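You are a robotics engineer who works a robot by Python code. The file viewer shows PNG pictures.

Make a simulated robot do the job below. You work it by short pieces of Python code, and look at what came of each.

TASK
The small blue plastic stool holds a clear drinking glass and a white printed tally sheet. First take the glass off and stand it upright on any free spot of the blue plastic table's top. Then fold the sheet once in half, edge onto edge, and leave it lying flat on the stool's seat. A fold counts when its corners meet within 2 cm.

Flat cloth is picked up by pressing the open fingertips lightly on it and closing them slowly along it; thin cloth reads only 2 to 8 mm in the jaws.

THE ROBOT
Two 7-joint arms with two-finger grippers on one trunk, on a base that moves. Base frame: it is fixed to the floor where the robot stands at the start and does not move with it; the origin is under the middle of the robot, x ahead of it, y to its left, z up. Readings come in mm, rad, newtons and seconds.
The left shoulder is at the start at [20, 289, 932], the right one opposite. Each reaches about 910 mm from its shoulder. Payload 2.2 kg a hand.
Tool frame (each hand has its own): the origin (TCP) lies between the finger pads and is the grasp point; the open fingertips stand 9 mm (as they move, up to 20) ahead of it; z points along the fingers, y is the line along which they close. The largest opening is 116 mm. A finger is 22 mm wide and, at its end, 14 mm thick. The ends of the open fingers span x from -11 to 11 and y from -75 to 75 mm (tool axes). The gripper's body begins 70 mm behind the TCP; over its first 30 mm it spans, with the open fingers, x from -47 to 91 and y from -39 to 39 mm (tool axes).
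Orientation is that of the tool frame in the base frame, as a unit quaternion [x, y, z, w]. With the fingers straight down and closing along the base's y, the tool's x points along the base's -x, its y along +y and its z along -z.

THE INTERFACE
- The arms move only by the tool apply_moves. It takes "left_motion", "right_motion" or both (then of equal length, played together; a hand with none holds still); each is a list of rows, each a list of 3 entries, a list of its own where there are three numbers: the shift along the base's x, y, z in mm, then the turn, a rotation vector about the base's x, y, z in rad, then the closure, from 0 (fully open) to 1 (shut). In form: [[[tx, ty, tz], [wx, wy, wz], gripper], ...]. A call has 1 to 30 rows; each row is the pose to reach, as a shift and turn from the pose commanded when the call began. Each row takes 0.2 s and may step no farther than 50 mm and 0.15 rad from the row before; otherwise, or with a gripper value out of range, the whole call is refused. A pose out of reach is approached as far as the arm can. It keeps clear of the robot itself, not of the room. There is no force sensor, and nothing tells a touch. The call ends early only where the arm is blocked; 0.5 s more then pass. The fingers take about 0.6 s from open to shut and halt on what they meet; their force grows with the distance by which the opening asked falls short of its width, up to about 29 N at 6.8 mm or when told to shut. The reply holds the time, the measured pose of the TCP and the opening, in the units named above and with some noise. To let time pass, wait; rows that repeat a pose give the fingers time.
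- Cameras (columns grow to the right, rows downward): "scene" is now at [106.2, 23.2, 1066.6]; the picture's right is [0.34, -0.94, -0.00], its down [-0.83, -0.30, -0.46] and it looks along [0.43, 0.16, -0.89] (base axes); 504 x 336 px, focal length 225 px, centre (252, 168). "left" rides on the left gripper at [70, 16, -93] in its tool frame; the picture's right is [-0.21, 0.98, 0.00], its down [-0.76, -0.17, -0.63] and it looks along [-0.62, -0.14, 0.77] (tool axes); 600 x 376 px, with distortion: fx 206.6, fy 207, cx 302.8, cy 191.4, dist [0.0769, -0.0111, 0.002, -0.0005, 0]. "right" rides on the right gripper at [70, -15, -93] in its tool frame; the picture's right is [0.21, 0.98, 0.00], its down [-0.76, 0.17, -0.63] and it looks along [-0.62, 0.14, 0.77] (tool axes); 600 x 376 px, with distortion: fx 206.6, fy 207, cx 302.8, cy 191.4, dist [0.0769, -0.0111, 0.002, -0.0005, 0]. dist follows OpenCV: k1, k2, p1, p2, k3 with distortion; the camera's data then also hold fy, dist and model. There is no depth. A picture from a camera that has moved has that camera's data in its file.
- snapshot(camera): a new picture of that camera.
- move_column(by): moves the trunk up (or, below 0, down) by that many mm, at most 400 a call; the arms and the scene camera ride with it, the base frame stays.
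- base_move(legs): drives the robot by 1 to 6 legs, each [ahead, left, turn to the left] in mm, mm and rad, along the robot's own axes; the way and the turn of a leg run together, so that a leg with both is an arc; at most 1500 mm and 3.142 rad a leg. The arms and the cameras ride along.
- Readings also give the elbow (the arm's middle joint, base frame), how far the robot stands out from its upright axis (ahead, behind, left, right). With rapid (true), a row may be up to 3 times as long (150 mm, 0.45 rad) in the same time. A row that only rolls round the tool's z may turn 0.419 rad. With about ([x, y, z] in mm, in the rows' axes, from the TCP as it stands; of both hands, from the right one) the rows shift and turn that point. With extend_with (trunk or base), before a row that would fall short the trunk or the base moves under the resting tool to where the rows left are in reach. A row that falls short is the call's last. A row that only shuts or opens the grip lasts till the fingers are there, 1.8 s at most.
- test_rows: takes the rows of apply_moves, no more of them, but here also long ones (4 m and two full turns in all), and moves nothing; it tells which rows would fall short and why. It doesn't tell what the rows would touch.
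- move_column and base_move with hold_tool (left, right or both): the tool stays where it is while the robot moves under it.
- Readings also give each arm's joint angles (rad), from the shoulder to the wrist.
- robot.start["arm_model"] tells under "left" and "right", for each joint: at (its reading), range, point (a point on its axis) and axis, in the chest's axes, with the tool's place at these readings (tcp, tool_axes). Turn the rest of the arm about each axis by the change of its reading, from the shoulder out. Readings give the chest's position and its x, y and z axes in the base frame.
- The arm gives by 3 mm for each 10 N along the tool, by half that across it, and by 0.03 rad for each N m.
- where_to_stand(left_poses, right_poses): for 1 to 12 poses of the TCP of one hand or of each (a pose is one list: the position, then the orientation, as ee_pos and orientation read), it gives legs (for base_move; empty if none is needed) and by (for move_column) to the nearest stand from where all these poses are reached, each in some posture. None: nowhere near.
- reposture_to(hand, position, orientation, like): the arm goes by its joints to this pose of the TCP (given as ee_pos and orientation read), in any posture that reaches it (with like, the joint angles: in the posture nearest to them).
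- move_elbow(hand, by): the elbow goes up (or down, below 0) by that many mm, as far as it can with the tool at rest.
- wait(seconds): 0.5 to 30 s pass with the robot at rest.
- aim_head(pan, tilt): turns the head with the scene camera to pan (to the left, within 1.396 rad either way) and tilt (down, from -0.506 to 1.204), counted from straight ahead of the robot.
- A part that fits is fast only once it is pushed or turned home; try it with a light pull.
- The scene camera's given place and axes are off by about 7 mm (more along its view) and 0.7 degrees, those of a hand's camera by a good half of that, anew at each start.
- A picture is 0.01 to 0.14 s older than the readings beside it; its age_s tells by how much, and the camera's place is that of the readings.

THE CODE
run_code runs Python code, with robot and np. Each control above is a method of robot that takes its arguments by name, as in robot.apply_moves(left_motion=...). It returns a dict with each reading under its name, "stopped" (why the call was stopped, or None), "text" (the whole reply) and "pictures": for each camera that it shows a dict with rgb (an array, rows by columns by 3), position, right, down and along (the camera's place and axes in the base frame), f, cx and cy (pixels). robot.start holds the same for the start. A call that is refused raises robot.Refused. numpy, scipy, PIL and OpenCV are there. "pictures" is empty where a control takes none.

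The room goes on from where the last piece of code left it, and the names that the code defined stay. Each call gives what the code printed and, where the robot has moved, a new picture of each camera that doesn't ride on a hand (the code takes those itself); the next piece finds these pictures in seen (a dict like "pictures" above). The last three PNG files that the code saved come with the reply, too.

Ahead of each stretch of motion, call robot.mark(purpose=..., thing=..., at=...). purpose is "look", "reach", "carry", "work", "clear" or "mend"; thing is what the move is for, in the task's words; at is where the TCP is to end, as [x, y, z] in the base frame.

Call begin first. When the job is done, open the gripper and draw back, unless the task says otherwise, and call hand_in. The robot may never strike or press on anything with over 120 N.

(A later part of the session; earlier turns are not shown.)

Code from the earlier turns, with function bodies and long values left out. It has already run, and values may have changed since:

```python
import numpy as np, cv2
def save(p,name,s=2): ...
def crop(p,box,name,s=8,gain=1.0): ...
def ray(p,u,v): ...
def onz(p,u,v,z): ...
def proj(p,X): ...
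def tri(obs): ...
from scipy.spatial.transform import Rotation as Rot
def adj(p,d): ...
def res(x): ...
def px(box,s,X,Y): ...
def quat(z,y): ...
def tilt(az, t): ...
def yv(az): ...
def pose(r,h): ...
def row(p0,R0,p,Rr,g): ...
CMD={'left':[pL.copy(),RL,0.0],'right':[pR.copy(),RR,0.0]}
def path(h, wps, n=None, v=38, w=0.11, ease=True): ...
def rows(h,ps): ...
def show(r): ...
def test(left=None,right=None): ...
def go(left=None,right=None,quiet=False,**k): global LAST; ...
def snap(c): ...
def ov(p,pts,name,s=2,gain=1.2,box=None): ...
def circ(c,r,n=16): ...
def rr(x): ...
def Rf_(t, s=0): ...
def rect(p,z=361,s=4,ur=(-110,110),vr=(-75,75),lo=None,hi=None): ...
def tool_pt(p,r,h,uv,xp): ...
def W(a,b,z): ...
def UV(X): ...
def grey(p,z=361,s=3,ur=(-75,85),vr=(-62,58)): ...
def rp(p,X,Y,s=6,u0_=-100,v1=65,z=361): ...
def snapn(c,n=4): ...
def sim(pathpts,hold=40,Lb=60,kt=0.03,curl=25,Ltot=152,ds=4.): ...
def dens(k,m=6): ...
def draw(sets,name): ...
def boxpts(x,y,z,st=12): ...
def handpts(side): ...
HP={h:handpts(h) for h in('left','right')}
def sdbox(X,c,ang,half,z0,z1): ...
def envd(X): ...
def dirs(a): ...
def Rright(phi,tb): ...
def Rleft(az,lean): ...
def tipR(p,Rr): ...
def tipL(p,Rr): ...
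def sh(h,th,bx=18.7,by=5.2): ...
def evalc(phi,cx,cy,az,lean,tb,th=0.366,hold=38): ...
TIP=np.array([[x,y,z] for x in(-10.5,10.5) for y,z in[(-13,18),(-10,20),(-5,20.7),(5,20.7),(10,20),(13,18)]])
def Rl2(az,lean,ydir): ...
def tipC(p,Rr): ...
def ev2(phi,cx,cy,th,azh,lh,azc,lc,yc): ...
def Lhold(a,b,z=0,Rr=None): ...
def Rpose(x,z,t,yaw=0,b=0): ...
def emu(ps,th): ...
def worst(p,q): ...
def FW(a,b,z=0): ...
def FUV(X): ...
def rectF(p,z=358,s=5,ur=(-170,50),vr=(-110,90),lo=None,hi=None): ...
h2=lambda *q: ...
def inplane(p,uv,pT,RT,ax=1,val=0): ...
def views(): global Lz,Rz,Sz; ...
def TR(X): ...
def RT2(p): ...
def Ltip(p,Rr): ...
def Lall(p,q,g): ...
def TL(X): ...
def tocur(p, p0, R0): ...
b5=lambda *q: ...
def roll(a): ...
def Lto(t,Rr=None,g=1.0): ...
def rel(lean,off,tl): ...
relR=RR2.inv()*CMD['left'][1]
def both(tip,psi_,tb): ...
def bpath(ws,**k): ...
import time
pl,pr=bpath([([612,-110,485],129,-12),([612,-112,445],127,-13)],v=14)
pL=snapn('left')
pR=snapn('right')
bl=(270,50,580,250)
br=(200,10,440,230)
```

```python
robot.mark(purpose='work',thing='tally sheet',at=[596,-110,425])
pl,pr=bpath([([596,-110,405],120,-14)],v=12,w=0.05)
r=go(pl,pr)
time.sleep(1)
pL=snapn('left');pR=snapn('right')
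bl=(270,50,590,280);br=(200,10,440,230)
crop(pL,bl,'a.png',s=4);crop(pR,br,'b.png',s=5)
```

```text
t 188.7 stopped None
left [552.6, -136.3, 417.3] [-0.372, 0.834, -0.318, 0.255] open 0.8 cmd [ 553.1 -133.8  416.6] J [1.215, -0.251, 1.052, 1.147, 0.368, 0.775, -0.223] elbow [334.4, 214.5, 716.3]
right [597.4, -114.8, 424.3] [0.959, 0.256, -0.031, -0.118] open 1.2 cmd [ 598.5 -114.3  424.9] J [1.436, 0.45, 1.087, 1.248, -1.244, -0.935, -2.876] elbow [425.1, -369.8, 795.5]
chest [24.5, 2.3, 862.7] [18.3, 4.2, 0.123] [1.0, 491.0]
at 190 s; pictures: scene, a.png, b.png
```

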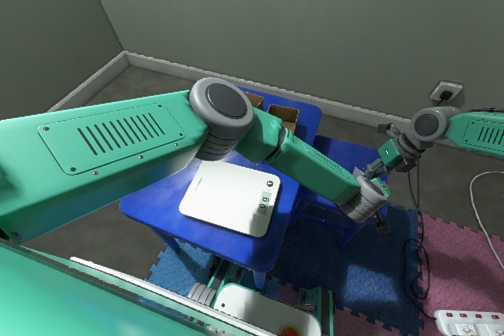

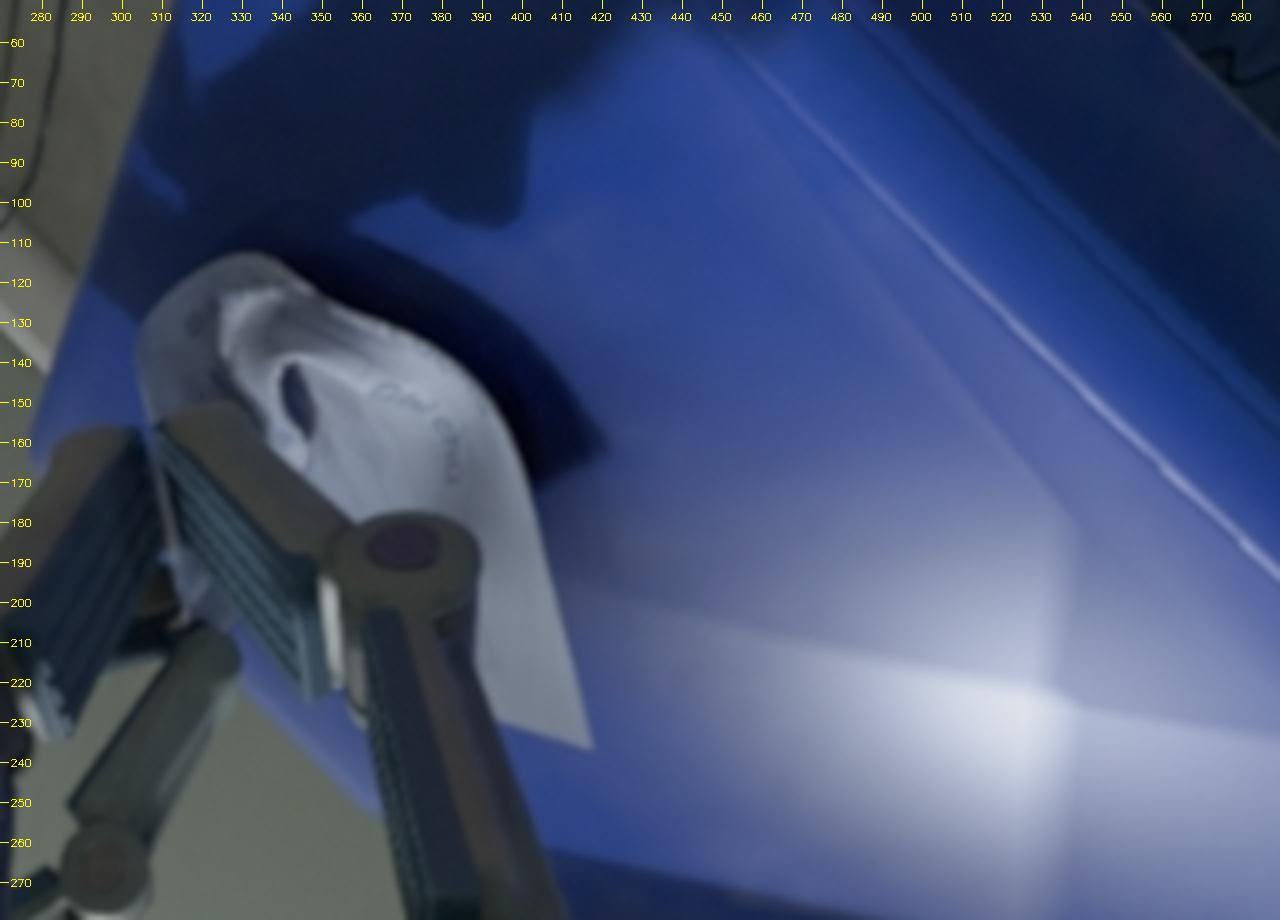

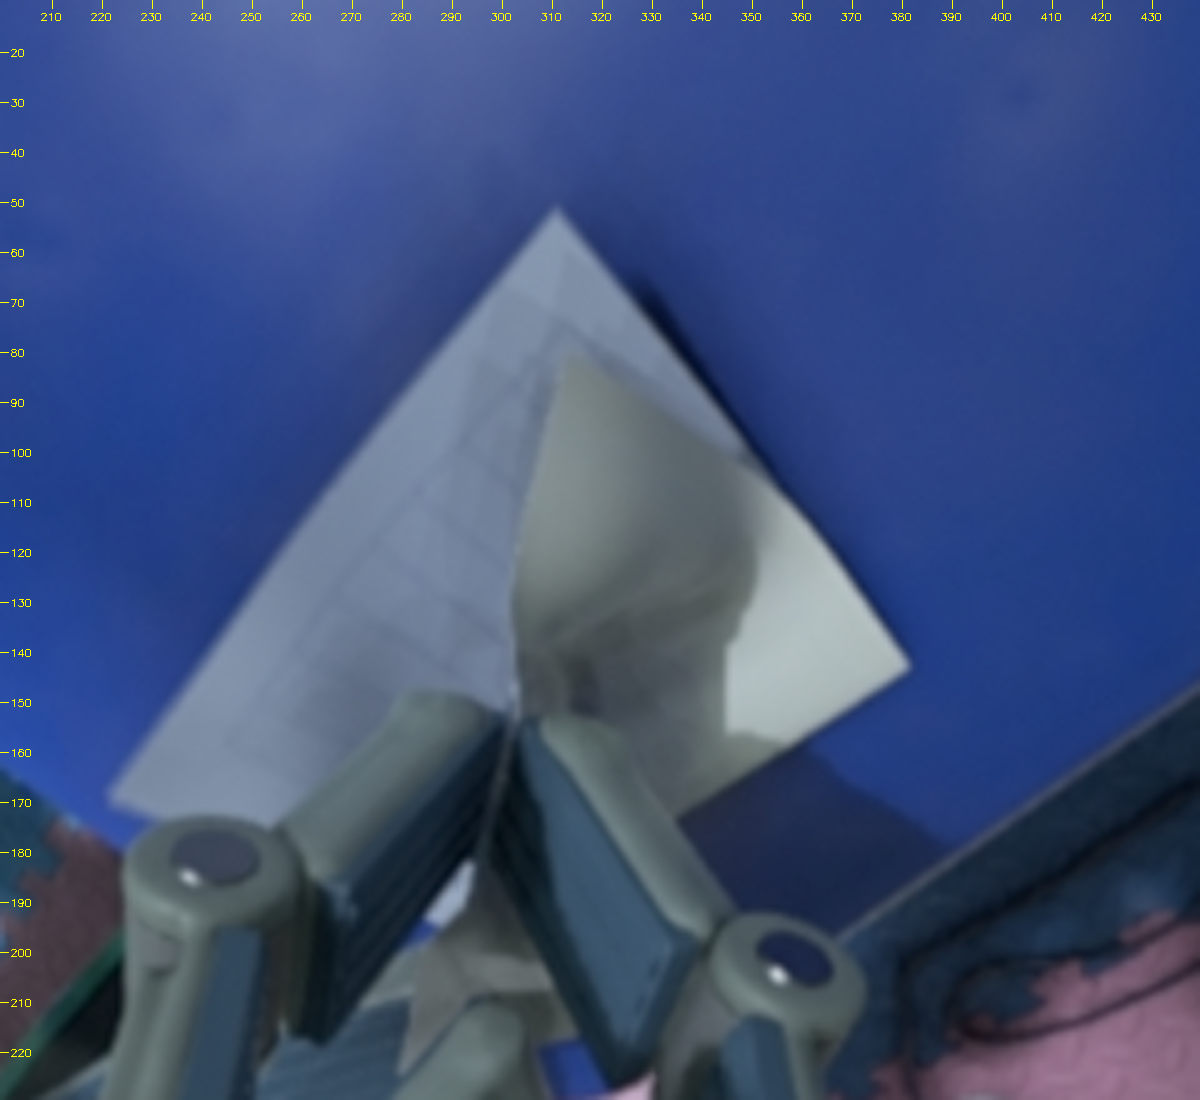

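```python
print('FL',tri([(pR,*px(br,5,107,797)),(pL,*px(bl,4,593,749))]))
for z in (358,365,375): print(z,'FR',onz(pR,*px(br,5,557,206),z).round(),'foldR',onz(pR,*px(br,5,912,665),z).round())
for z in (400,410,420,430): print(z,'flapR',onz(pR,*px(br,5,570,352),z).round())
for X,Y in[(593,749),(540,520),(490,400),(400,330),(320,300),(250,252),(180,280),(138,340),(150,420)]:
    print(X,Y,[onz(pL,*px(bl,4,X,Y),z).round() for z in (360,370,380,390,400)])
```

```text
FL (array([535.1, -70.9, 394.1]), [1.0, 1.0])
358 FR [634. -67. 358.] foldR [ 631. -147.  358.]
365 FR [636. -68. 365.] foldR [ 632. -145.  365.]
375 FR [637. -69. 375.] foldR [ 634. -141.  375.]
400 flapR [634. -82. 400.]
410 flapR [637. -82. 410.]
420 flapR [639. -83. 420.]
430 flapR [641. -83. 430.]
593 749 [array([588., -25., 360.]), array([572., -38., 370.]), array([557., -51., 380.]), array([542., -64., 390.]), array([526., -77., 400.])]
540 520 [array([553., -87., 360.]), array([542., -94., 370.]), array([ 530., -100.,  380.]), array([ 518., -107.,  390.]), array([ 506., -114.,  400.])]
490 400 [array([ 545., -112.,  360.]), array([ 534., -116.,  370.]), array([ 523., -120.,  380.]), array([ 512., -124.,  390.]), array([ 501., -128.,  400.])]
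400 330 [array([ 550., -129.,  360.]), array([ 539., -131.,  370.]), array([ 527., -133.,  380.]), array([ 516., -136.,  390.]), array([ 504., -138.,  400.])]
320 300 [array([ 560., -141.,  360.]), array([ 548., -142.,  370.]), array([ 535., -143.,  380.]), array([ 523., -144.,  390.]), array([ 510., -145.,  400.])]
250 252 [array([ 566., -155.,  360.]), array([ 553., -155.,  370.]), array([ 540., -154.,  380.]), array([ 527., -154.,  390.]), array([ 514., -153.,  400.])]
180 280 [array([ 588., -161.,  360.]), array([ 573., -160.,  370.]), array([ 557., -159.,  380.]), array([ 542., -158.,  390.]), array([ 527., -157.,  400.])]
138 340 [array([ 618., -160.,  360.]), array([ 599., -159.,  370.]), array([ 581., -158.,  380.]), array([ 562., -157.,  390.]), array([ 544., -156.,  400.])]
150 420 [array([ 642., -143.,  360.]), array([ 621., -144.,  370.]), array([ 600., -145.,  380.]), array([ 579., -146.,  390.]), array([ 558., -146.,  400.])]
at 190 s; pictures: none, as the robot has not moved
```

```python
def Lflat(Uaz,off,lean,tl=0):
    # left hand: body at azimuth Uaz+off, lean from vertical
    return Rright(Uaz,0)*rel(lean,off,tl)
print((Rright(120,-14)*relR).apply([0,0,-1]), np.degrees(np.arccos((Rright(120,-14)*relR).apply([0,0,-1])[2])), (Rright(120,-14)*relR).apply([1,0,0]))
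for Uaz,C in((88,(581,-145)),(88,(590,-168)),(100,(590,-165)),(110,(595,-160)),(110,(610,-160))):
    U,V=dirs(Uaz); c=np.array([C[0],C[1],360.])+79*U+51*V
    for lean in (35,45,55):
        q=Lflat(Uaz,28,lean); tip=c-20*dirs(Uaz+28)[0]-5*V
        p=tipC(tip,q)
        print(Uaz,C,lean,'corner',c.round(),worst(p,q),Lall(p,q,1.0)[:,2].min().round(1),'wrist',(p-q.apply([0,0,208])).round())
```

```text
[-0.66259396  0.3344978   0.67013466] 47.922541127349966 [-0.58853788 -0.78591705 -0.18962475]
88 (581, -145) 35 corner [533. -64. 360.] (43, array([ -10.,   47., -180.]), array([493.,  51., 502.])) 360.5 wrist [494.  26. 553.]
88 (581, -145) 45 corner [533. -64. 360.] (12, array([ -36.,   35., -232.]), array([494., 108., 521.])) 360.6 wrist [480.  55. 529.]
88 (581, -145) 55 corner [533. -64. 360.] (-16, array([ -10.,   47., -180.]), array([476.,  85., 445.])) 356.8 wrist [469.  77. 500.]
88 (590, -168) 35 corner [542. -87. 360.] (54, array([ -12.,   51., -189.]), array([500.,  37., 508.])) 360.5 wrist [503.   3. 553.]
88 (590, -168) 45 corner [542. -87. 360.] (19, array([ -12.,   51., -189.]), array([489.,  58., 479.])) 360.6 wrist [489.  32. 529.]
88 (590, -168) 55 corner [542. -87. 360.] (-11, array([   4.,   55., -198.]), array([464.,  74., 450.])) 356.8 wrist [478.  54. 500.]
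100 (590, -165) 35 corner [526. -96. 360.] (64, array([ -12.,   51., -189.]), array([459.,  16., 508.])) 360.5 wrist [469. -16. 553.]
100 (590, -165) 45 corner [526. -96. 360.] (29, array([ -17.,   52., -199.]), array([444.,  44., 486.])) 360.6 wrist [449.   9. 529.]
100 (590, -165) 55 corner [526. -96. 360.] (-1, array([ -23.,   50., -199.]), array([439.,  60., 454.])) 356.8 wrist [434.  29. 500.]
110 (595, -160) 35 corner [ 520. -103.  360.] (76, array([ -23.,   50., -199.]), array([438.,   7., 516.])) 360.5 wrist [450. -34. 553.]
110 (595, -160) 45 corner [ 520. -103.  360.] (42, array([ -23.,   50., -199.]), array([420.,  23., 487.])) 360.6 wrist [426. -13. 529.]
110 (595, -160) 55 corner [ 520. -103.  360.] (9, array([ -35.,   44., -211.]), array([410.,  48., 466.])) 356.8 wrist [408.   4. 500.]
110 (610, -160) 35 corner [ 535. -103.  360.] (76, array([ -23.,   50., -199.]), array([453.,   7., 516.])) 360.5 wrist [465. -34. 553.]
110 (610, -160) 45 corner [ 535. -103.  360.] (43, array([ -23.,   50., -199.]), array([435.,  23., 487.])) 360.6 wrist [441. -13. 529.]
110 (610, -160) 55 corner [ 535. -103.  360.] (11, array([ -35.,   44., -211.]), array([425.,  48., 466.])) 356.8 wrist [423.   4. 500.]
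at 190 s; pictures: none, as the robot has not moved
```

```python
robot.mark(purpose='work',thing='tally sheet',at=[597,-106,404])
pl,pr=bpath([([595,-102,384],121,-14)],v=10,w=0.05)
print(worst(*pl[-1][:2]),Lall(pl[-1][0],pl[-1][1],1.0)[:,2].min())
r=go(pl,pr)
time.sleep(0.7)
pL=snapn('left');pR=snapn('right')
bl=(250,50,570,310);br=(170,0,440,230)
crop(pL,bl,'a.png',s=4,gain=1.4);crop(pR,br,'b.png',s=4,gain=1.2)
```

```text
(82, array([ -37.,   42., -204.]), array([418., -10., 509.])) 372.6608390340881
t 191.7 stopped None
left [551.4, -127.9, 396.3] [-0.379, 0.831, -0.314, 0.258] open 0.8 cmd [ 552.5 -126.5  395.6] J [1.176, -0.257, 1.035, 1.101, 0.339, 0.763, -0.201] elbow [328.5, 213.4, 706.5]
right [597.4, -106.5, 403.0] [0.956, 0.265, -0.033, -0.118] open 1.2 cmd [ 597.6 -106.3  403.9] J [1.395, 0.408, 1.086, 1.185, -1.234, -0.922, -2.918] elbow [424.4, -356.8, 776.0]
chest [24.3, 2.4, 862.7] [18.3, 4.2, 0.123] [1.0, 491.0]
at 192 s; pictures: scene, a.png, b.png
```

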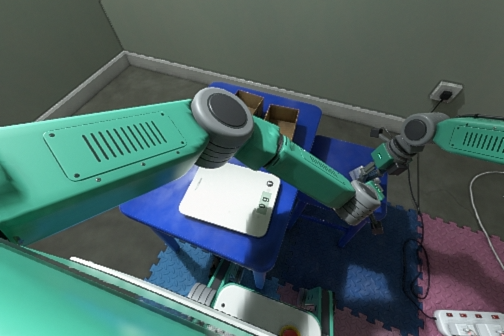

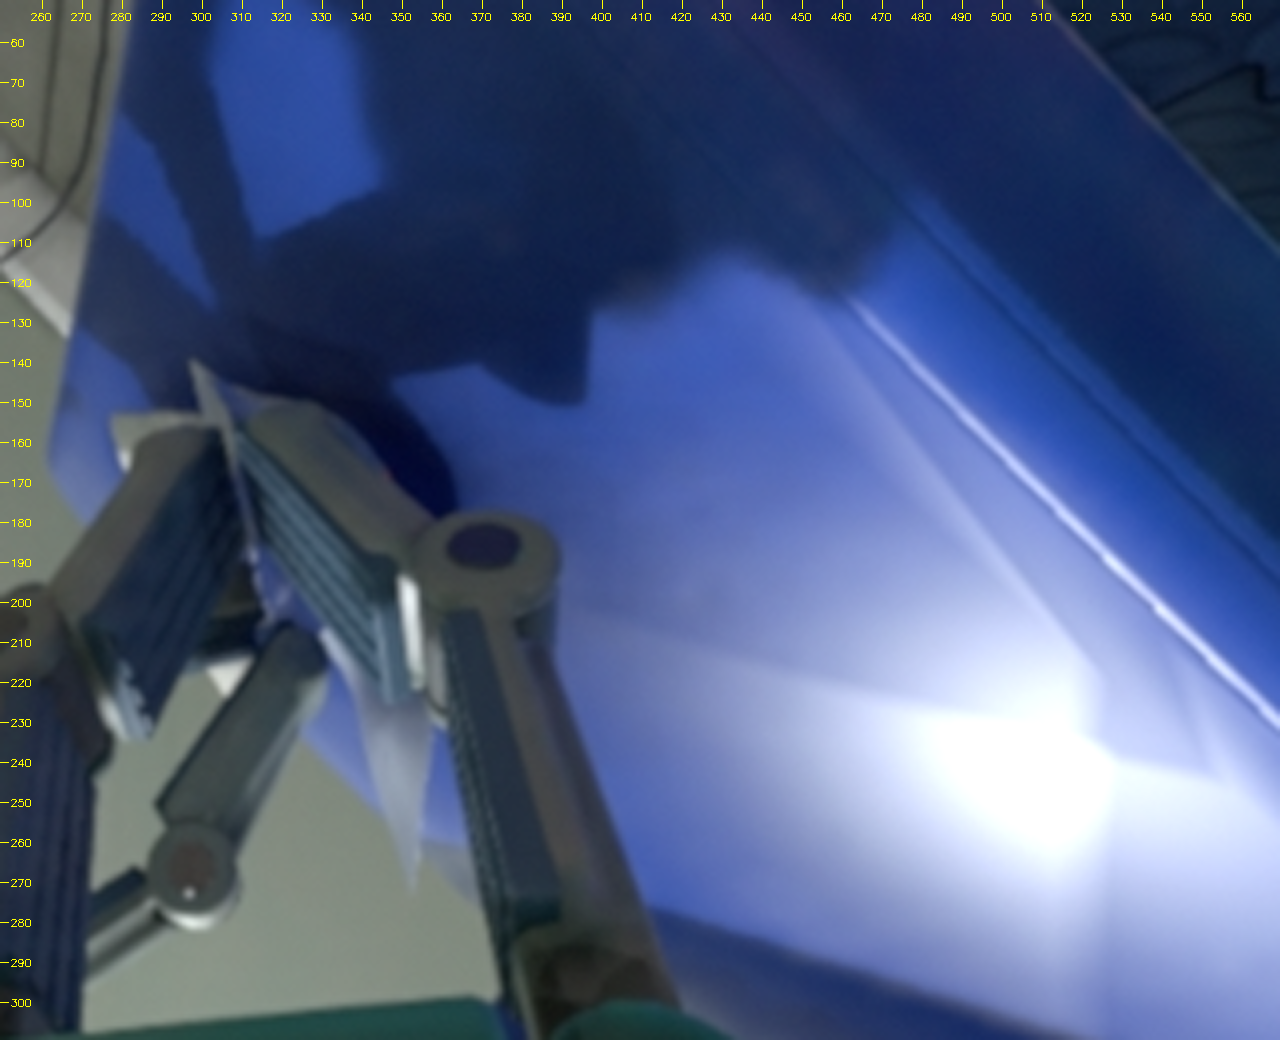

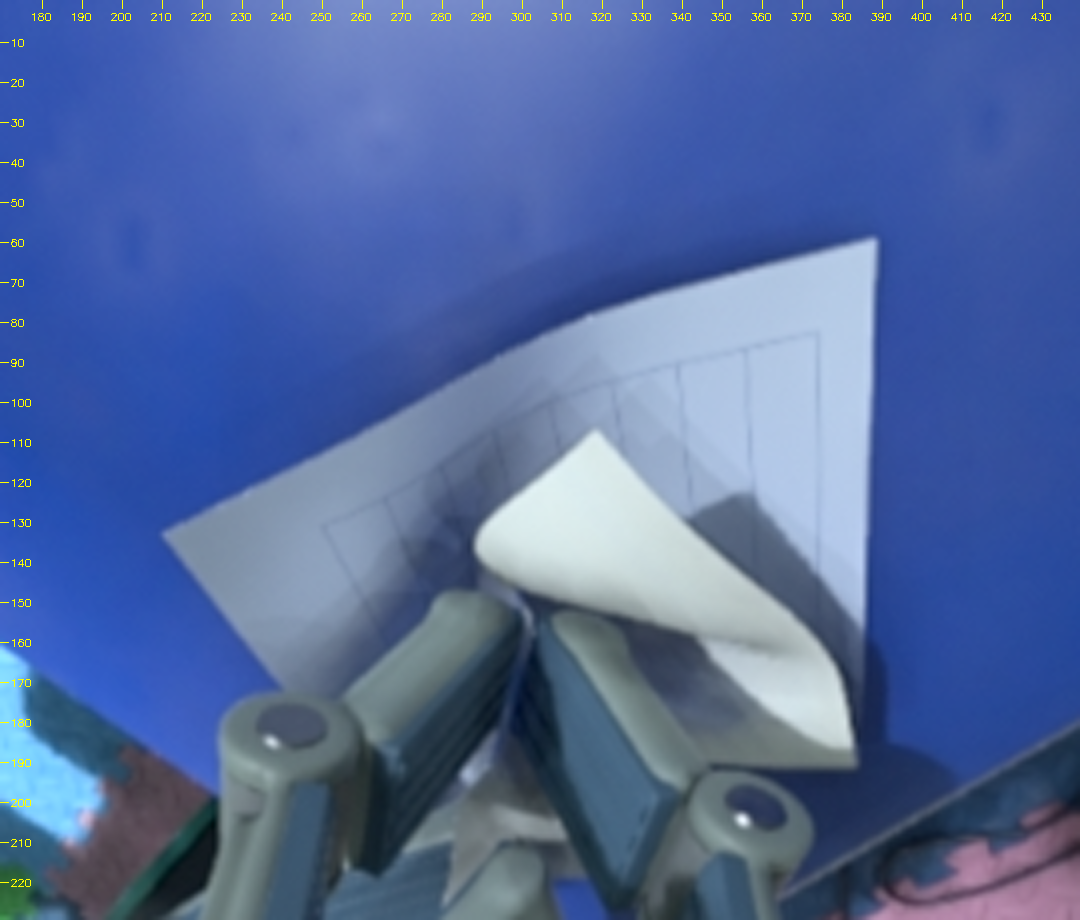

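```python
print('FL',tri([(pR,*px(br,4,162,535)),(pL,*px(bl,4,414,892))]))
print('foldR',tri([(pR,*px(br,4,857,767)),(pL,*px(bl,4,110,415))]))
for z in (358,365,375): print(z,'FR',onz(pR,*px(br,4,878,238),z).round(),'foldR',onz(pR,*px(br,4,857,767),z).round(),'mid',onz(pR,*px(br,4,590,317),z).round())
for z in (380,390,400,410,420): print(z,'flapR',onz(pR,*px(br,4,597,430),z).round())
ov(pR,[],'b.png',s=2);ov(pL,[],'a.png',s=2)
```

```text
FL (array([579.8, -52.8, 404.5]), [1.3, 1.3])
foldR (array([ 617.6, -155.2,  371.6]), [0.3, 0.3])
358 FR [662. -95. 358.] foldR [ 613. -164.  358.] mid [628. -74. 358.]
365 FR [661. -94. 365.] foldR [ 615. -160.  365.] mid [630. -74. 365.]
375 FR [661. -93. 375.] foldR [ 619. -154.  375.] mid [632. -75. 375.]
380 flapR [625. -85. 380.]
390 flapR [628. -84. 390.]
400 flapR [631. -84. 400.]
410 flapR [634. -83. 410.]
420 flapR [637. -83. 420.]
at 192 s; pictures: b.png, a.png
```

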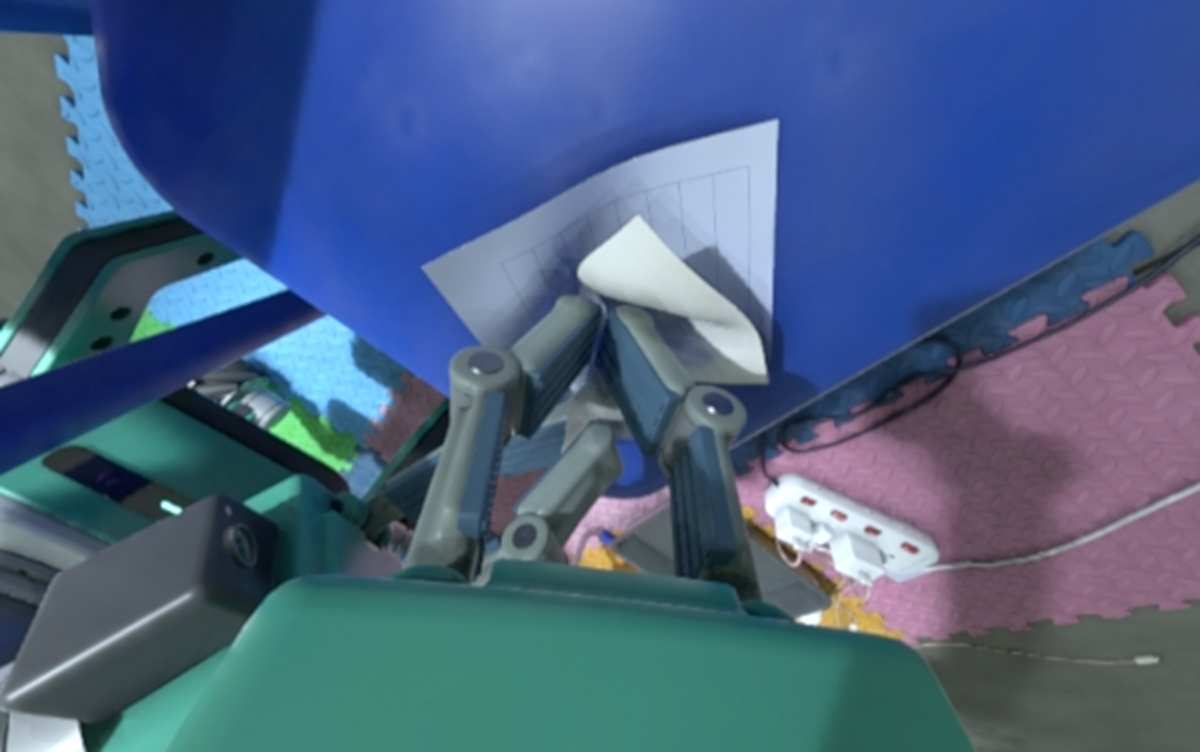

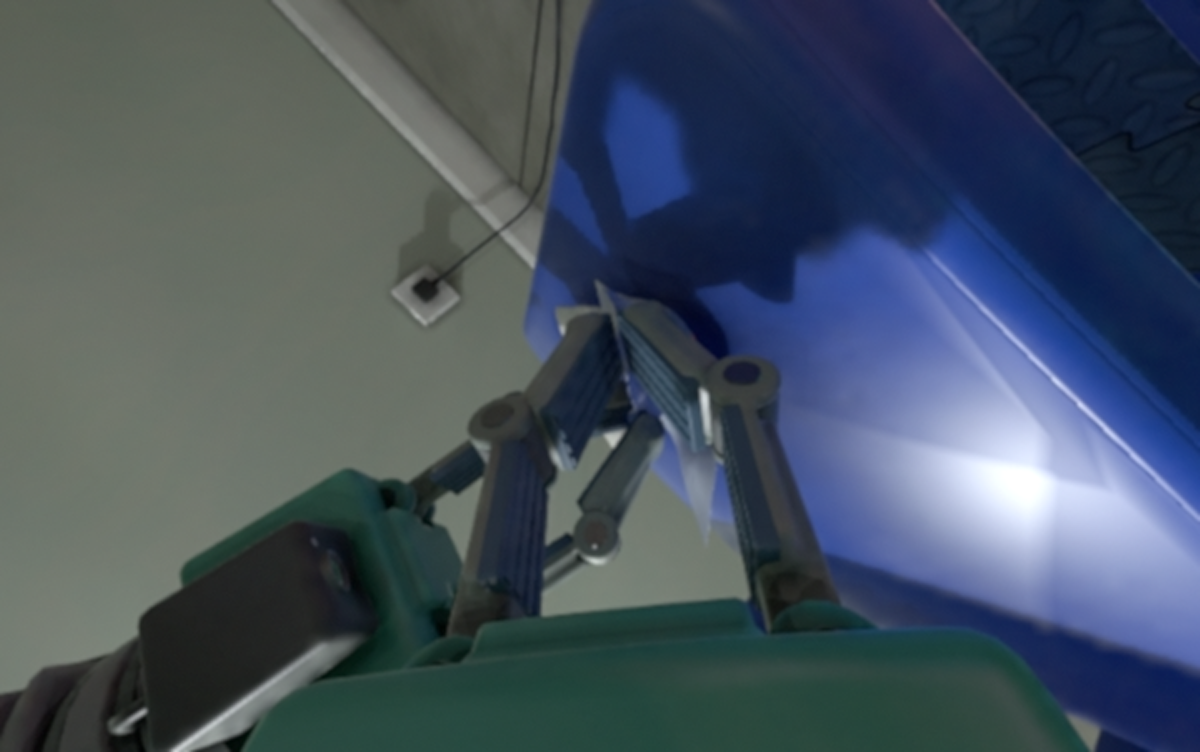

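```python
robot.mark(purpose='mend',thing='tally sheet',at=[607,-116,455])
pl,pr=bpath([([605,-112,435],125,-13)],v=14,w=0.05)
r=go(pl,pr)
time.sleep(1)
pL=snapn('left');pR=snapn('right')
bl=(270,50,590,280);br=(200,10,440,230)
crop(pL,bl,'a.png',s=4,gain=1.2);crop(pR,br,'b.png',s=4,gain=1.2)
```

```text
t 193.7 stopped None
left [562.7, -140.7, 447.4] [-0.41, 0.815, -0.309, 0.268] open 0.8 cmd [ 564.2 -139.2  446.5] J [1.243, -0.272, 1.108, 1.15, 0.417, 0.867, -0.223] elbow [335.9, 208.5, 730.9]
right [606.6, -115.2, 455.0] [0.948, 0.296, -0.036, -0.11] open 1.2 cmd [ 607.6 -115.8  455. ] J [1.487, 0.449, 1.098, 1.25, -1.222, -1.007, -2.957] elbow [425.3, -369.2, 812.4]
chest [24.4, 2.3, 862.7] [18.3, 4.2, 0.123] [1.0, 491.0]
at 195 s; pictures: scene, a.png, b.png
```

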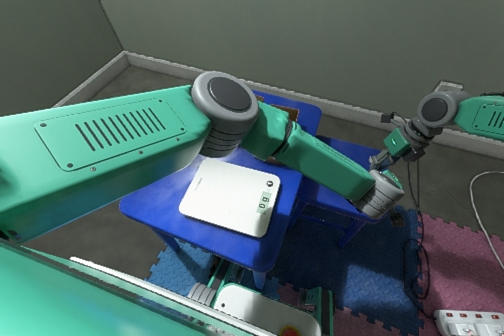

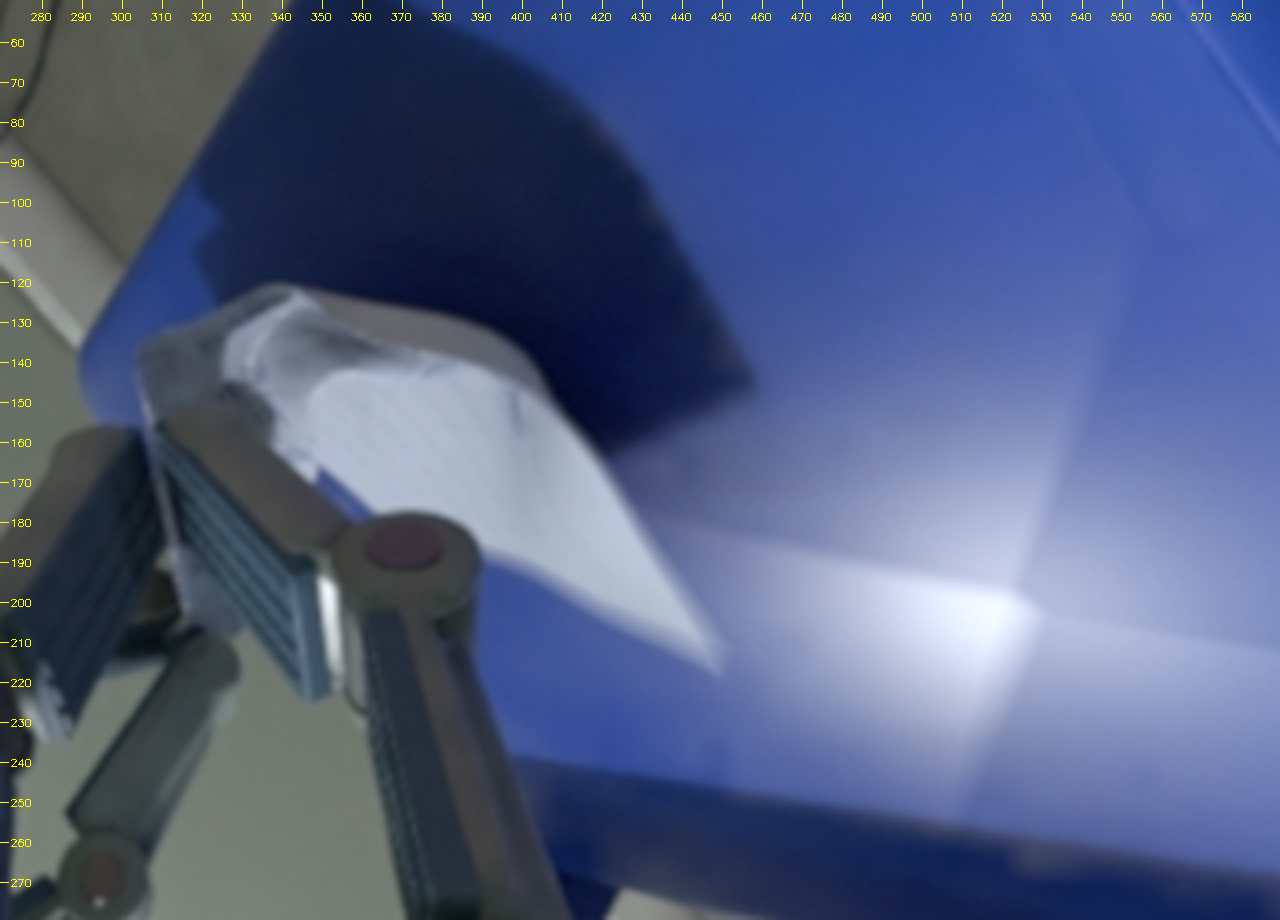

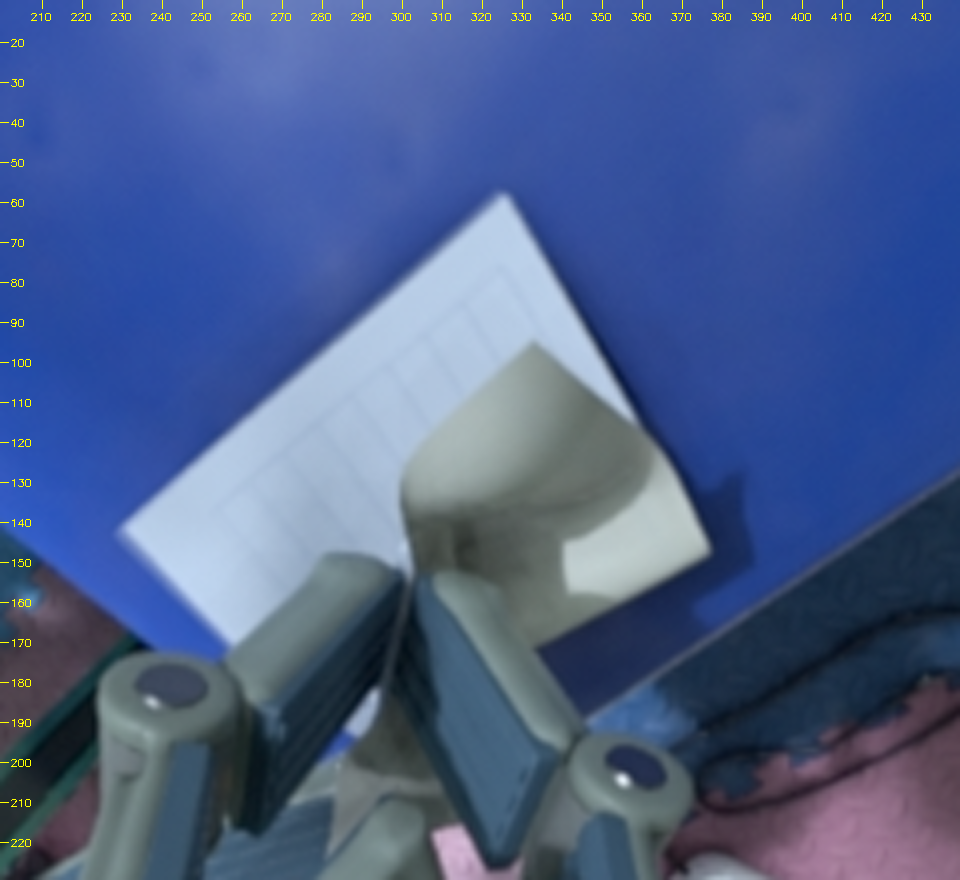

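```python
print('FL',tri([(pR,*px(br,4,120,530)),(pL,*px(bl,4,720,668))]))
for z in (358,365,375,385,395): print(z,'FR',onz(pR,*px(br,4,505,190),z).round(),'foldR',onz(pR,*px(br,4,712,550),z).round())
for z in (400,410,420,430,440,450): print(z,'flapR',onz(pR,*px(br,4,535,342),z).round())
ov(seen['scene'],[],'c.png',s=2)
```

```text
FL (array([543. , -67. , 394.6]), [0.2, 0.2])
358 FR [639. -74. 358.] foldR [ 632. -160.  358.]
365 FR [640. -74. 365.] foldR [ 633. -157.  365.]
375 FR [642. -75. 375.] foldR [ 635. -153.  375.]
385 FR [643. -75. 385.] foldR [ 637. -148.  385.]
395 FR [645. -75. 395.] foldR [ 639. -144.  395.]
400 flapR [636. -95. 400.]
410 flapR [639. -94. 410.]
420 flapR [641. -93. 420.]
430 flapR [643. -92. 430.]
440 flapR [645. -91. 440.]
450 flapR [647. -90. 450.]
at 195 s; pictures: c.png
```

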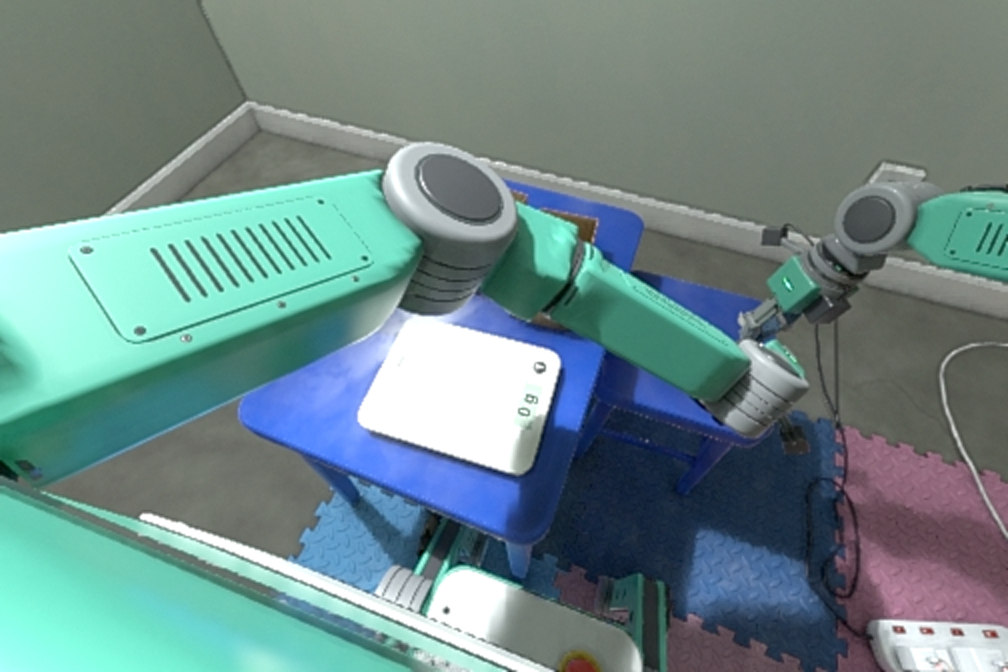

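```python
from scipy.spatial import cKDTree
def fing(g):
    w=max(0,114.4-116*g); P=[]
    prof=[(0,20),(13,20),(5,0),(18,0),(10,-20),(30,-22),(14,-40),(33,-40),(15,-65),(36,-65)]
    for s in(-1,1):
        for x in(-11,-5,0,5,11):
            for (a,b) in[(0,2),(1,3),(2,4),(3,5),(4,6),(5,7),(6,8),(7,9),(0,1)]:
                for t in np.linspace(0,1,5):
                    d=prof[a][0]*(1-t)+prof[b][0]*t; z=prof[a][1]*(1-t)+prof[b][1]*t
                    k=1 if z>-22 else max(0,1-(-22-z)/48)
                    P.append([x,s*(w/2*k+d),z])
    return np.array(P)
print(HP['right'].shape,HP['right'].min(0),HP['right'].max(0))
def hh(L,R_):
    A=L[1].apply(np.vstack([HP['left'],fing(L[2])]))+L[0]; B=R_[1].apply(np.vstack([HP['right'],fing(R_[2])]))+R_[0]
    d,i=cKDTree(A).query(B); j=d.argmin(); return round(d[j],1),L[1].inv().apply(A[i[j]]-L[0]).round(),R_[1].inv().apply(B[j]-R_[0]).round()
def Rpin(psi,lr=0,lb=0):
    U,V=dirs(psi); return Rot.from_rotvec(U*np.radians(lr))*Rright(psi,-lb)
print('now',hh(CMD['left'],CMD['right']))
U,V=dirs(85); cr=np.array([634,-156,359.])
for lr in(10,20,25,30):
    q=Rpin(85,lr); p=tipC(cr+18*U+12*V,q)
    print(lr,p.round(),hh(CMD['left'],(p,q,1.0)),(q.apply(HP['right'])+p)[:,2].min().round(),test(right=[(p+[0,0,60],q,1.0),(p,q,1.0)]))
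print(TIP)
```

```text
(526, 3) [ -55.08292052  -52.61185959 -263.18996161] [ 94.          55.85816795 -15.        ]
now (np.float64(17.8), array([-33., -39., -70.]), array([-33., -39., -70.]))
10 [ 617. -136.  381.] (np.float64(2.5), array([-14., -40., -15.]), array([-52.,   7., -98.])) 394.0 every row is in reach
20 [ 621. -137.  382.] (np.float64(21.2), array([-14., -40., -15.]), array([-52.,   7., -85.])) 391.0 every row is in reach
25 [ 623. -137.  382.] (np.float64(30.8), array([-14., -40., -15.]), array([-52.,   7., -85.])) 390.0 right hand would fall short: row 2 (row 2: the arm is stretched; short by 11.0 mm and 0.0 rad; no clear posture reaches the last pose from here; it does with the base 100.0 mm ahead and 0.0 to the left; it does with the tool turned by [0.297, -0.401, -0.157] rad about the base axes; with extend_with the robot looks for a place from which the rows are in reach)
30 [ 625. -137.  382.] (np.float64(41.2), array([-14., -40., -15.]), array([-52.,   7., -85.])) 388.0 right hand would fall short: row 2 (row 2: the arm is stretched; short by 61.0 mm and 0.0 rad; no clear posture reaches the last pose from here; it does with the base 100.0 mm ahead and 0.0 to the left; it does with the tool turned by [0.279, -0.401, -0.192] rad about the base axes; with extend_with the robot looks for a place from which the rows are in reach)
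[[-10.5 -13.   18. ]
 [-10.5 -10.   20. ]
 [-10.5  -5.   20.7]
 [-10.5   5.   20.7]
 [-10.5  10.   20. ]
 [-10.5  13.   18. ]
 [ 10.5 -13.   18. ]
 [ 10.5 -10.   20. ]
 [ 10.5  -5.   20.7]
 [ 10.5   5.   20.7]
 [ 10.5  10.   20. ]
 [ 10.5  13.   18. ]]
at 199 s; pictures: scene
```

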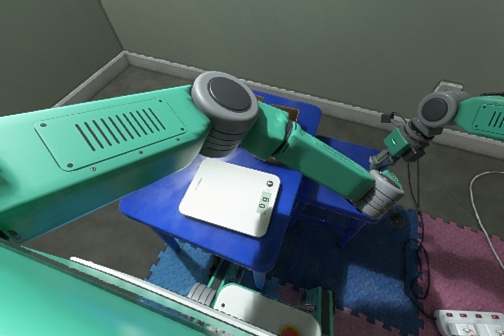

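```python
for lr,lb in((0,25),(0,35),(0,45),(5,30),(10,20),(10,30),(15,10),(15,20)):
    q=Rpin(85,lr,lb); p=tipC(cr+8*U+(12 if lr else 14)*V,q)
    print(lr,lb,p.round(),hh(CMD['left'],(p,q,1.0)),Lall(p,q,1.0)[-32:,2].min().round(),(q.apply(HP['right'])+p)[:,2].min().round(),test(right=[(p+[0,0,60],q,1.0),(p,q,1.0)])[:120])
```

```text
0 25 [ 621. -144.  381.] (np.float64(4.3), array([ 11., -21.,  -5.]), array([-52., -20., -85.])) 360.0 378.0 every row is in reach
0 35 [ 621. -148.  381.] (np.float64(13.3), array([  0., -17.,   5.]), array([-33., -39., -70.])) 359.0 371.0 every row is in reach
0 45 [ 620. -152.  381.] (np.float64(19.6), array([ 11., -15.,  10.]), array([-33., -39., -70.])) 360.0 363.0 every row is in reach
5 30 [ 614. -146.  382.] (np.float64(8.6), array([ 14., -40., -15.]), array([-52., -20., -98.])) 360.0 374.0 every row is in reach
10 20 [ 617. -142.  383.] (np.float64(8.6), array([  0., -40., -15.]), array([-52., -20., -98.])) 360.0 381.0 every row is in reach
10 30 [ 616. -146.  383.] (np.float64(14.4), array([ 14., -40., -15.]), array([-52., -20., -85.])) 360.0 373.0 every row is in reach
15 10 [ 618. -143.  382.] (np.float64(14.7), array([-14., -40., -15.]), array([-52., -20., -85.])) 360.0 386.0 every row is in reach
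15 20 [ 619. -142.  383.] (np.float64(14.5), array([-14., -40., -15.]), array([-52., -20., -85.])) 360.0 380.0 every row is in reach
at 202 s; pictures: scene
```

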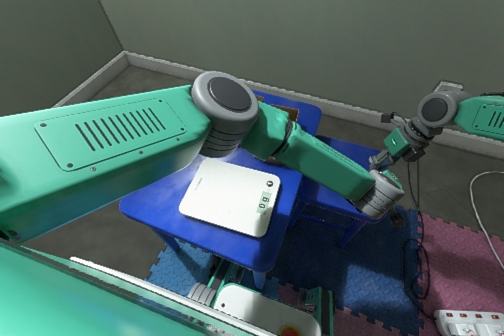

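```python
robot.mark(purpose='reach',thing='tally sheet',at=[640,-150,470])
p0,q0,_=CMD['right']
go(right=[(p0,q0,0.87),(p0,q0,0.87)],quiet=True)
q=Rpin(92,15,5); hov=tipR([630,-148,452],q)
pr=path('right',[(p0-q0.apply([0,0,24]),q0,0.87),(hov+[0,0,6],q,0.9),(hov,q,1.0)],v=16,w=0.1)
print([hh(CMD['left'],a)[0] for a in pr])
r=go(right=pr)
time.sleep(1.5)
pL=snapn('left');pR=snapn('right')
bl=(270,50,590,280);br=(170,40,440,270)
crop(pL,bl,'a.png',s=4,gain=1.2);crop(pR,br,'b.png',s=4,gain=1.2)
```

```text
[np.float64(18.8), np.float64(19.7), np.float64(21.2), np.float64(21.6), np.float64(23.3), np.float64(25.9), np.float64(28.5), np.float64(31.2), np.float64(33.2), np.float64(33.7), np.float64(31.2)]
t 206.7 stopped None
left [564.4, -141.4, 446.6] [-0.408, 0.815, -0.31, 0.269] open 0.8 cmd [ 564.2 -139.2  446.5] J [1.237, -0.272, 1.105, 1.143, 0.414, 0.862, -0.222] elbow [337.0, 209.9, 732.3]
right [634.6, -151.0, 471.7] [0.991, 0.009, -0.13, -0.04] open 0.1 cmd [ 635.3 -149.6  471.7] J [1.497, 0.351, 1.051, 0.969, -1.066, -1.246, -2.555] elbow [436.2, -333.9, 814.0]
chest [24.9, 2.6, 865.1] [18.3, 4.2, 0.123] [1.0, 491.0]
at 209 s; pictures: scene, a.png, b.png
```

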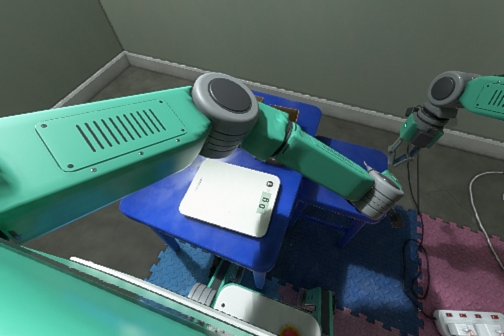

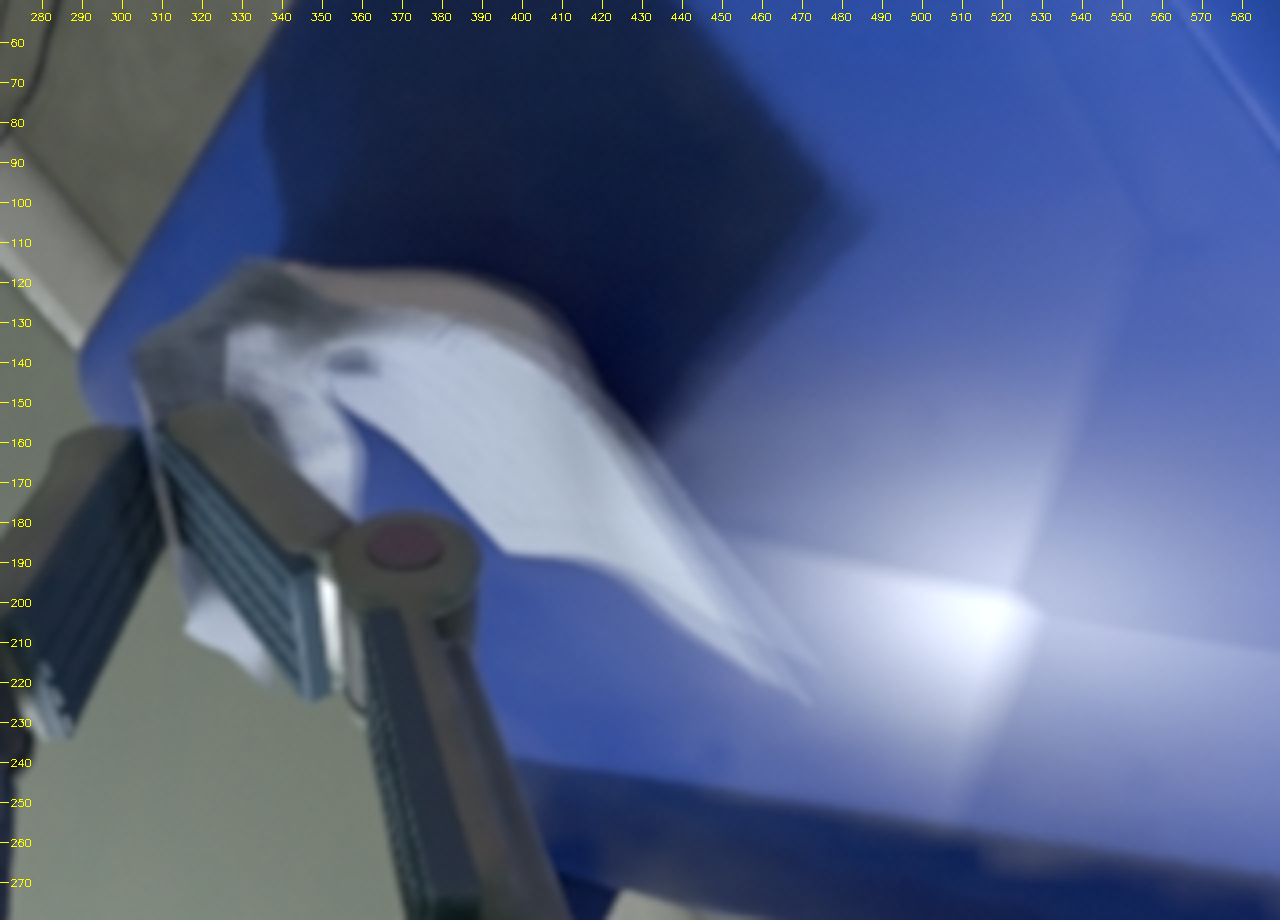

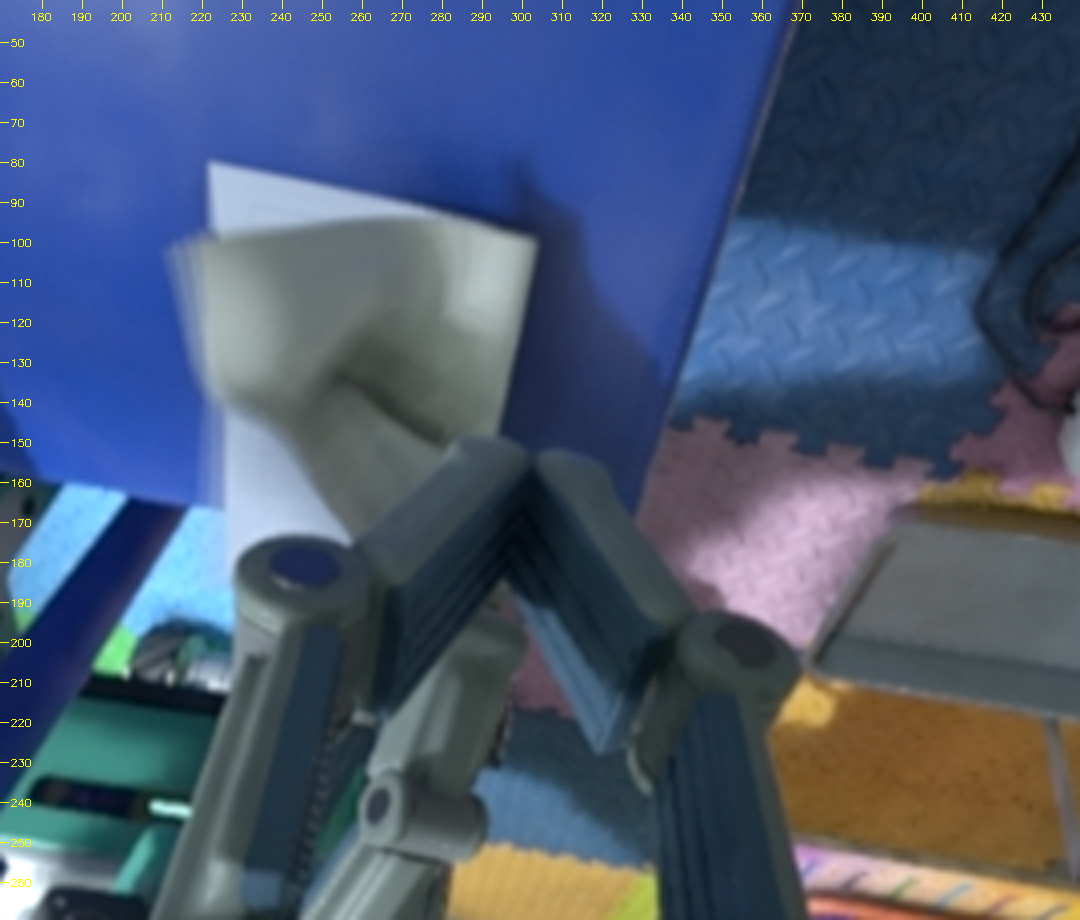

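```python
print('FR',tri([(pR,*px(br,4,209,161)),(pL,*px(bl,4,505,553))]))
for z in (358,365,375,385,395): print(z,'foldR',onz(pR,*px(br,4,537,240),z).round(),(proj(pL,onz(pR,*px(br,4,537,240),z))-bl[:2]+.5).round()*4,'crease',onz(pR,*px(br,4,500,432),z).round(),'valley',onz(pR,*px(br,4,440,220),z).round())
for z in (390,400,410,420,430,440): print(z,'flapR',onz(pR,*px(br,4,172,247),z).round(),(proj(pL,onz(pR,*px(br,4,172,247),z))-bl[:2]+.5).round()*4)
print('FL',[onz(pL,*px(bl,4,800,690),z).round() for z in(380,390,400,410)])
```

```text
FR (array([612.6, -62.8, 356.9]), [0.5, 0.5])
358 foldR [ 618. -140.  358.] [304. 316.] crease [ 558. -142.  358.] valley [ 616. -117.  358.]
365 foldR [ 622. -140.  365.] [276. 336.] crease [ 564. -142.  365.] valley [ 620. -118.  365.]
375 foldR [ 628. -140.  375.] [240. 368.] crease [ 573. -142.  375.] valley [ 626. -119.  375.]
385 foldR [ 634. -140.  385.] [200. 400.] crease [ 582. -142.  385.] valley [ 632. -120.  385.]
395 foldR [ 639. -140.  395.] [164. 432.] crease [ 591. -142.  395.] valley [ 638. -121.  395.]
390 flapR [612. -67. 390.] [420. 632.]
400 flapR [620. -72. 400.] [364. 644.]
410 flapR [627. -77. 410.] [308. 660.]
420 flapR [634. -82. 420.] [256. 672.]
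430 flapR [642. -86. 430.] [204. 684.]
440 flapR [649. -91. 440.] [156. 696.]
FL [array([547., -47., 380.]), array([538., -58., 390.]), array([529., -70., 400.]), array([520., -81., 410.])]
at 209 s; pictures: none, as the robot has not moved
```

```python
U,V=dirs(98); cr=np.array([626,-141,359.5])
pl0,ql0,_=CMD['left']
for lr,lb in((15,0),(18,0),(20,0),(18,6)):
  for dl in([-4,8,-18],[-8,12,-28]):
    q=Rpin(98,lr,lb); p=tipC(cr+14*U+11*V,q)
    L=(pl0+dl,ql0,1.0)
    print(lr,lb,dl,p.round(),hh(L,(p,q,1.0)),np.linalg.norm(Ltip(L[0],ql0)*0+L[0]+ql0.apply([0,0,20])-(cr+14*U+11*V)).round(),test(left=[L,L],right=[(p+[0,0,40],q,1.0),(p,q,1.0)])[:120])
```

```text
15 0 [-4, 8, -18] [ 608. -129.  382.] (np.float64(10.6), array([-14., -40., -15.]), array([-52.,   7., -85.])) 69.0 every row is in reach
15 0 [-8, 12, -28] [ 608. -129.  382.] (np.float64(18.2), array([-14., -40., -29.]), array([-52.,  -7., -85.])) 63.0 every row is in reach
18 0 [-4, 8, -18] [ 609. -129.  382.] (np.float64(14.8), array([-14., -40., -15.]), array([-52.,   7., -85.])) 69.0 every row is in reach
18 0 [-8, 12, -28] [ 609. -129.  382.] (np.float64(23.0), array([-11., -13.,  20.]), array([-14.,   0., -29.])) 63.0 every row is in reach
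20 0 [-4, 8, -18] [ 610. -129.  383.] (np.float64(18.3), array([-14., -40., -15.]), array([-52.,   7., -85.])) 69.0 every row is in reach
20 0 [-8, 12, -28] [ 610. -129.  383.] (np.float64(24.8), array([-11., -13.,  20.]), array([-14.,  -0., -29.])) 63.0 every row is in reach
18 6 [-4, 8, -18] [ 609. -128.  383.] (np.float64(13.9), array([-14., -40., -15.]), array([-52.,  -7., -85.])) 69.0 every row is in reach
18 6 [-8, 12, -28] [ 609. -128.  383.] (np.float64(23.4), array([-11., -13.,  20.]), array([-14.,   0., -29.])) 63.0 every row is in reach
at 212 s; pictures: scene
```

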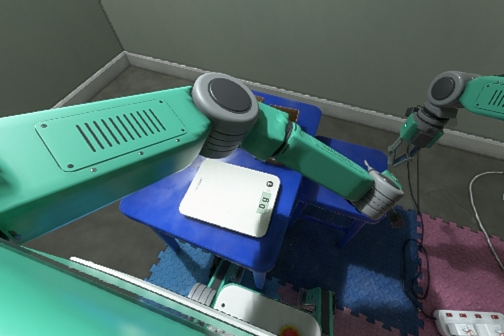

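```python
robot.mark(purpose='reach',thing='tally sheet',at=[612,-131,398])
q=Rpin(98,20,0); p=tipC(cr+12*U+9*V,q)
pr=path('right',[(p+[5,-8,50],q,1.0),(p+[1,-2,17],q,1.0)],v=14,w=0.06)
pl=path('left',[(pl0+[0,3,-14],ql0,1.0)],n=len(pr))
print([hh(a,b)[0] for a,b in zip(pl,pr)])
r=go(pl,pr)
time.sleep(0.8)
pL=snapn('left');pR=snapn('right')
bl=(250,50,570,280);br=(130,60,430,290)
crop(pL,bl,'a.png',s=4,gain=1.2);crop(pR,br,'b.png',s=4,gain=1.2)
```

```text
[np.float64(27.4), np.float64(20.9), np.float64(16.8), np.float64(15.8), np.float64(17.3), np.float64(16.6), np.float64(18.1), np.float64(20.0)]
t 214.6 stopped None
left [562.0, -138.5, 433.3] [-0.408, 0.815, -0.31, 0.269] open 0.8 cmd [ 564.2 -136.2  432.5] J [1.215, -0.279, 1.091, 1.112, 0.394, 0.841, -0.211] elbow [329.7, 207.6, 723.0]
right [612.8, -132.2, 398.6] [0.983, 0.067, -0.171, 0.01] open 0.1 cmd [ 613.5 -132.8  399.5] J [1.344, 0.166, 0.995, 0.702, -1.063, -1.314, -2.714] elbow [427.5, -269.0, 756.0]
chest [24.9, 3.0, 865.1] [18.3, 4.2, 0.123] [1.0, 491.0]
at 216 s; pictures: scene, a.png, b.png
```

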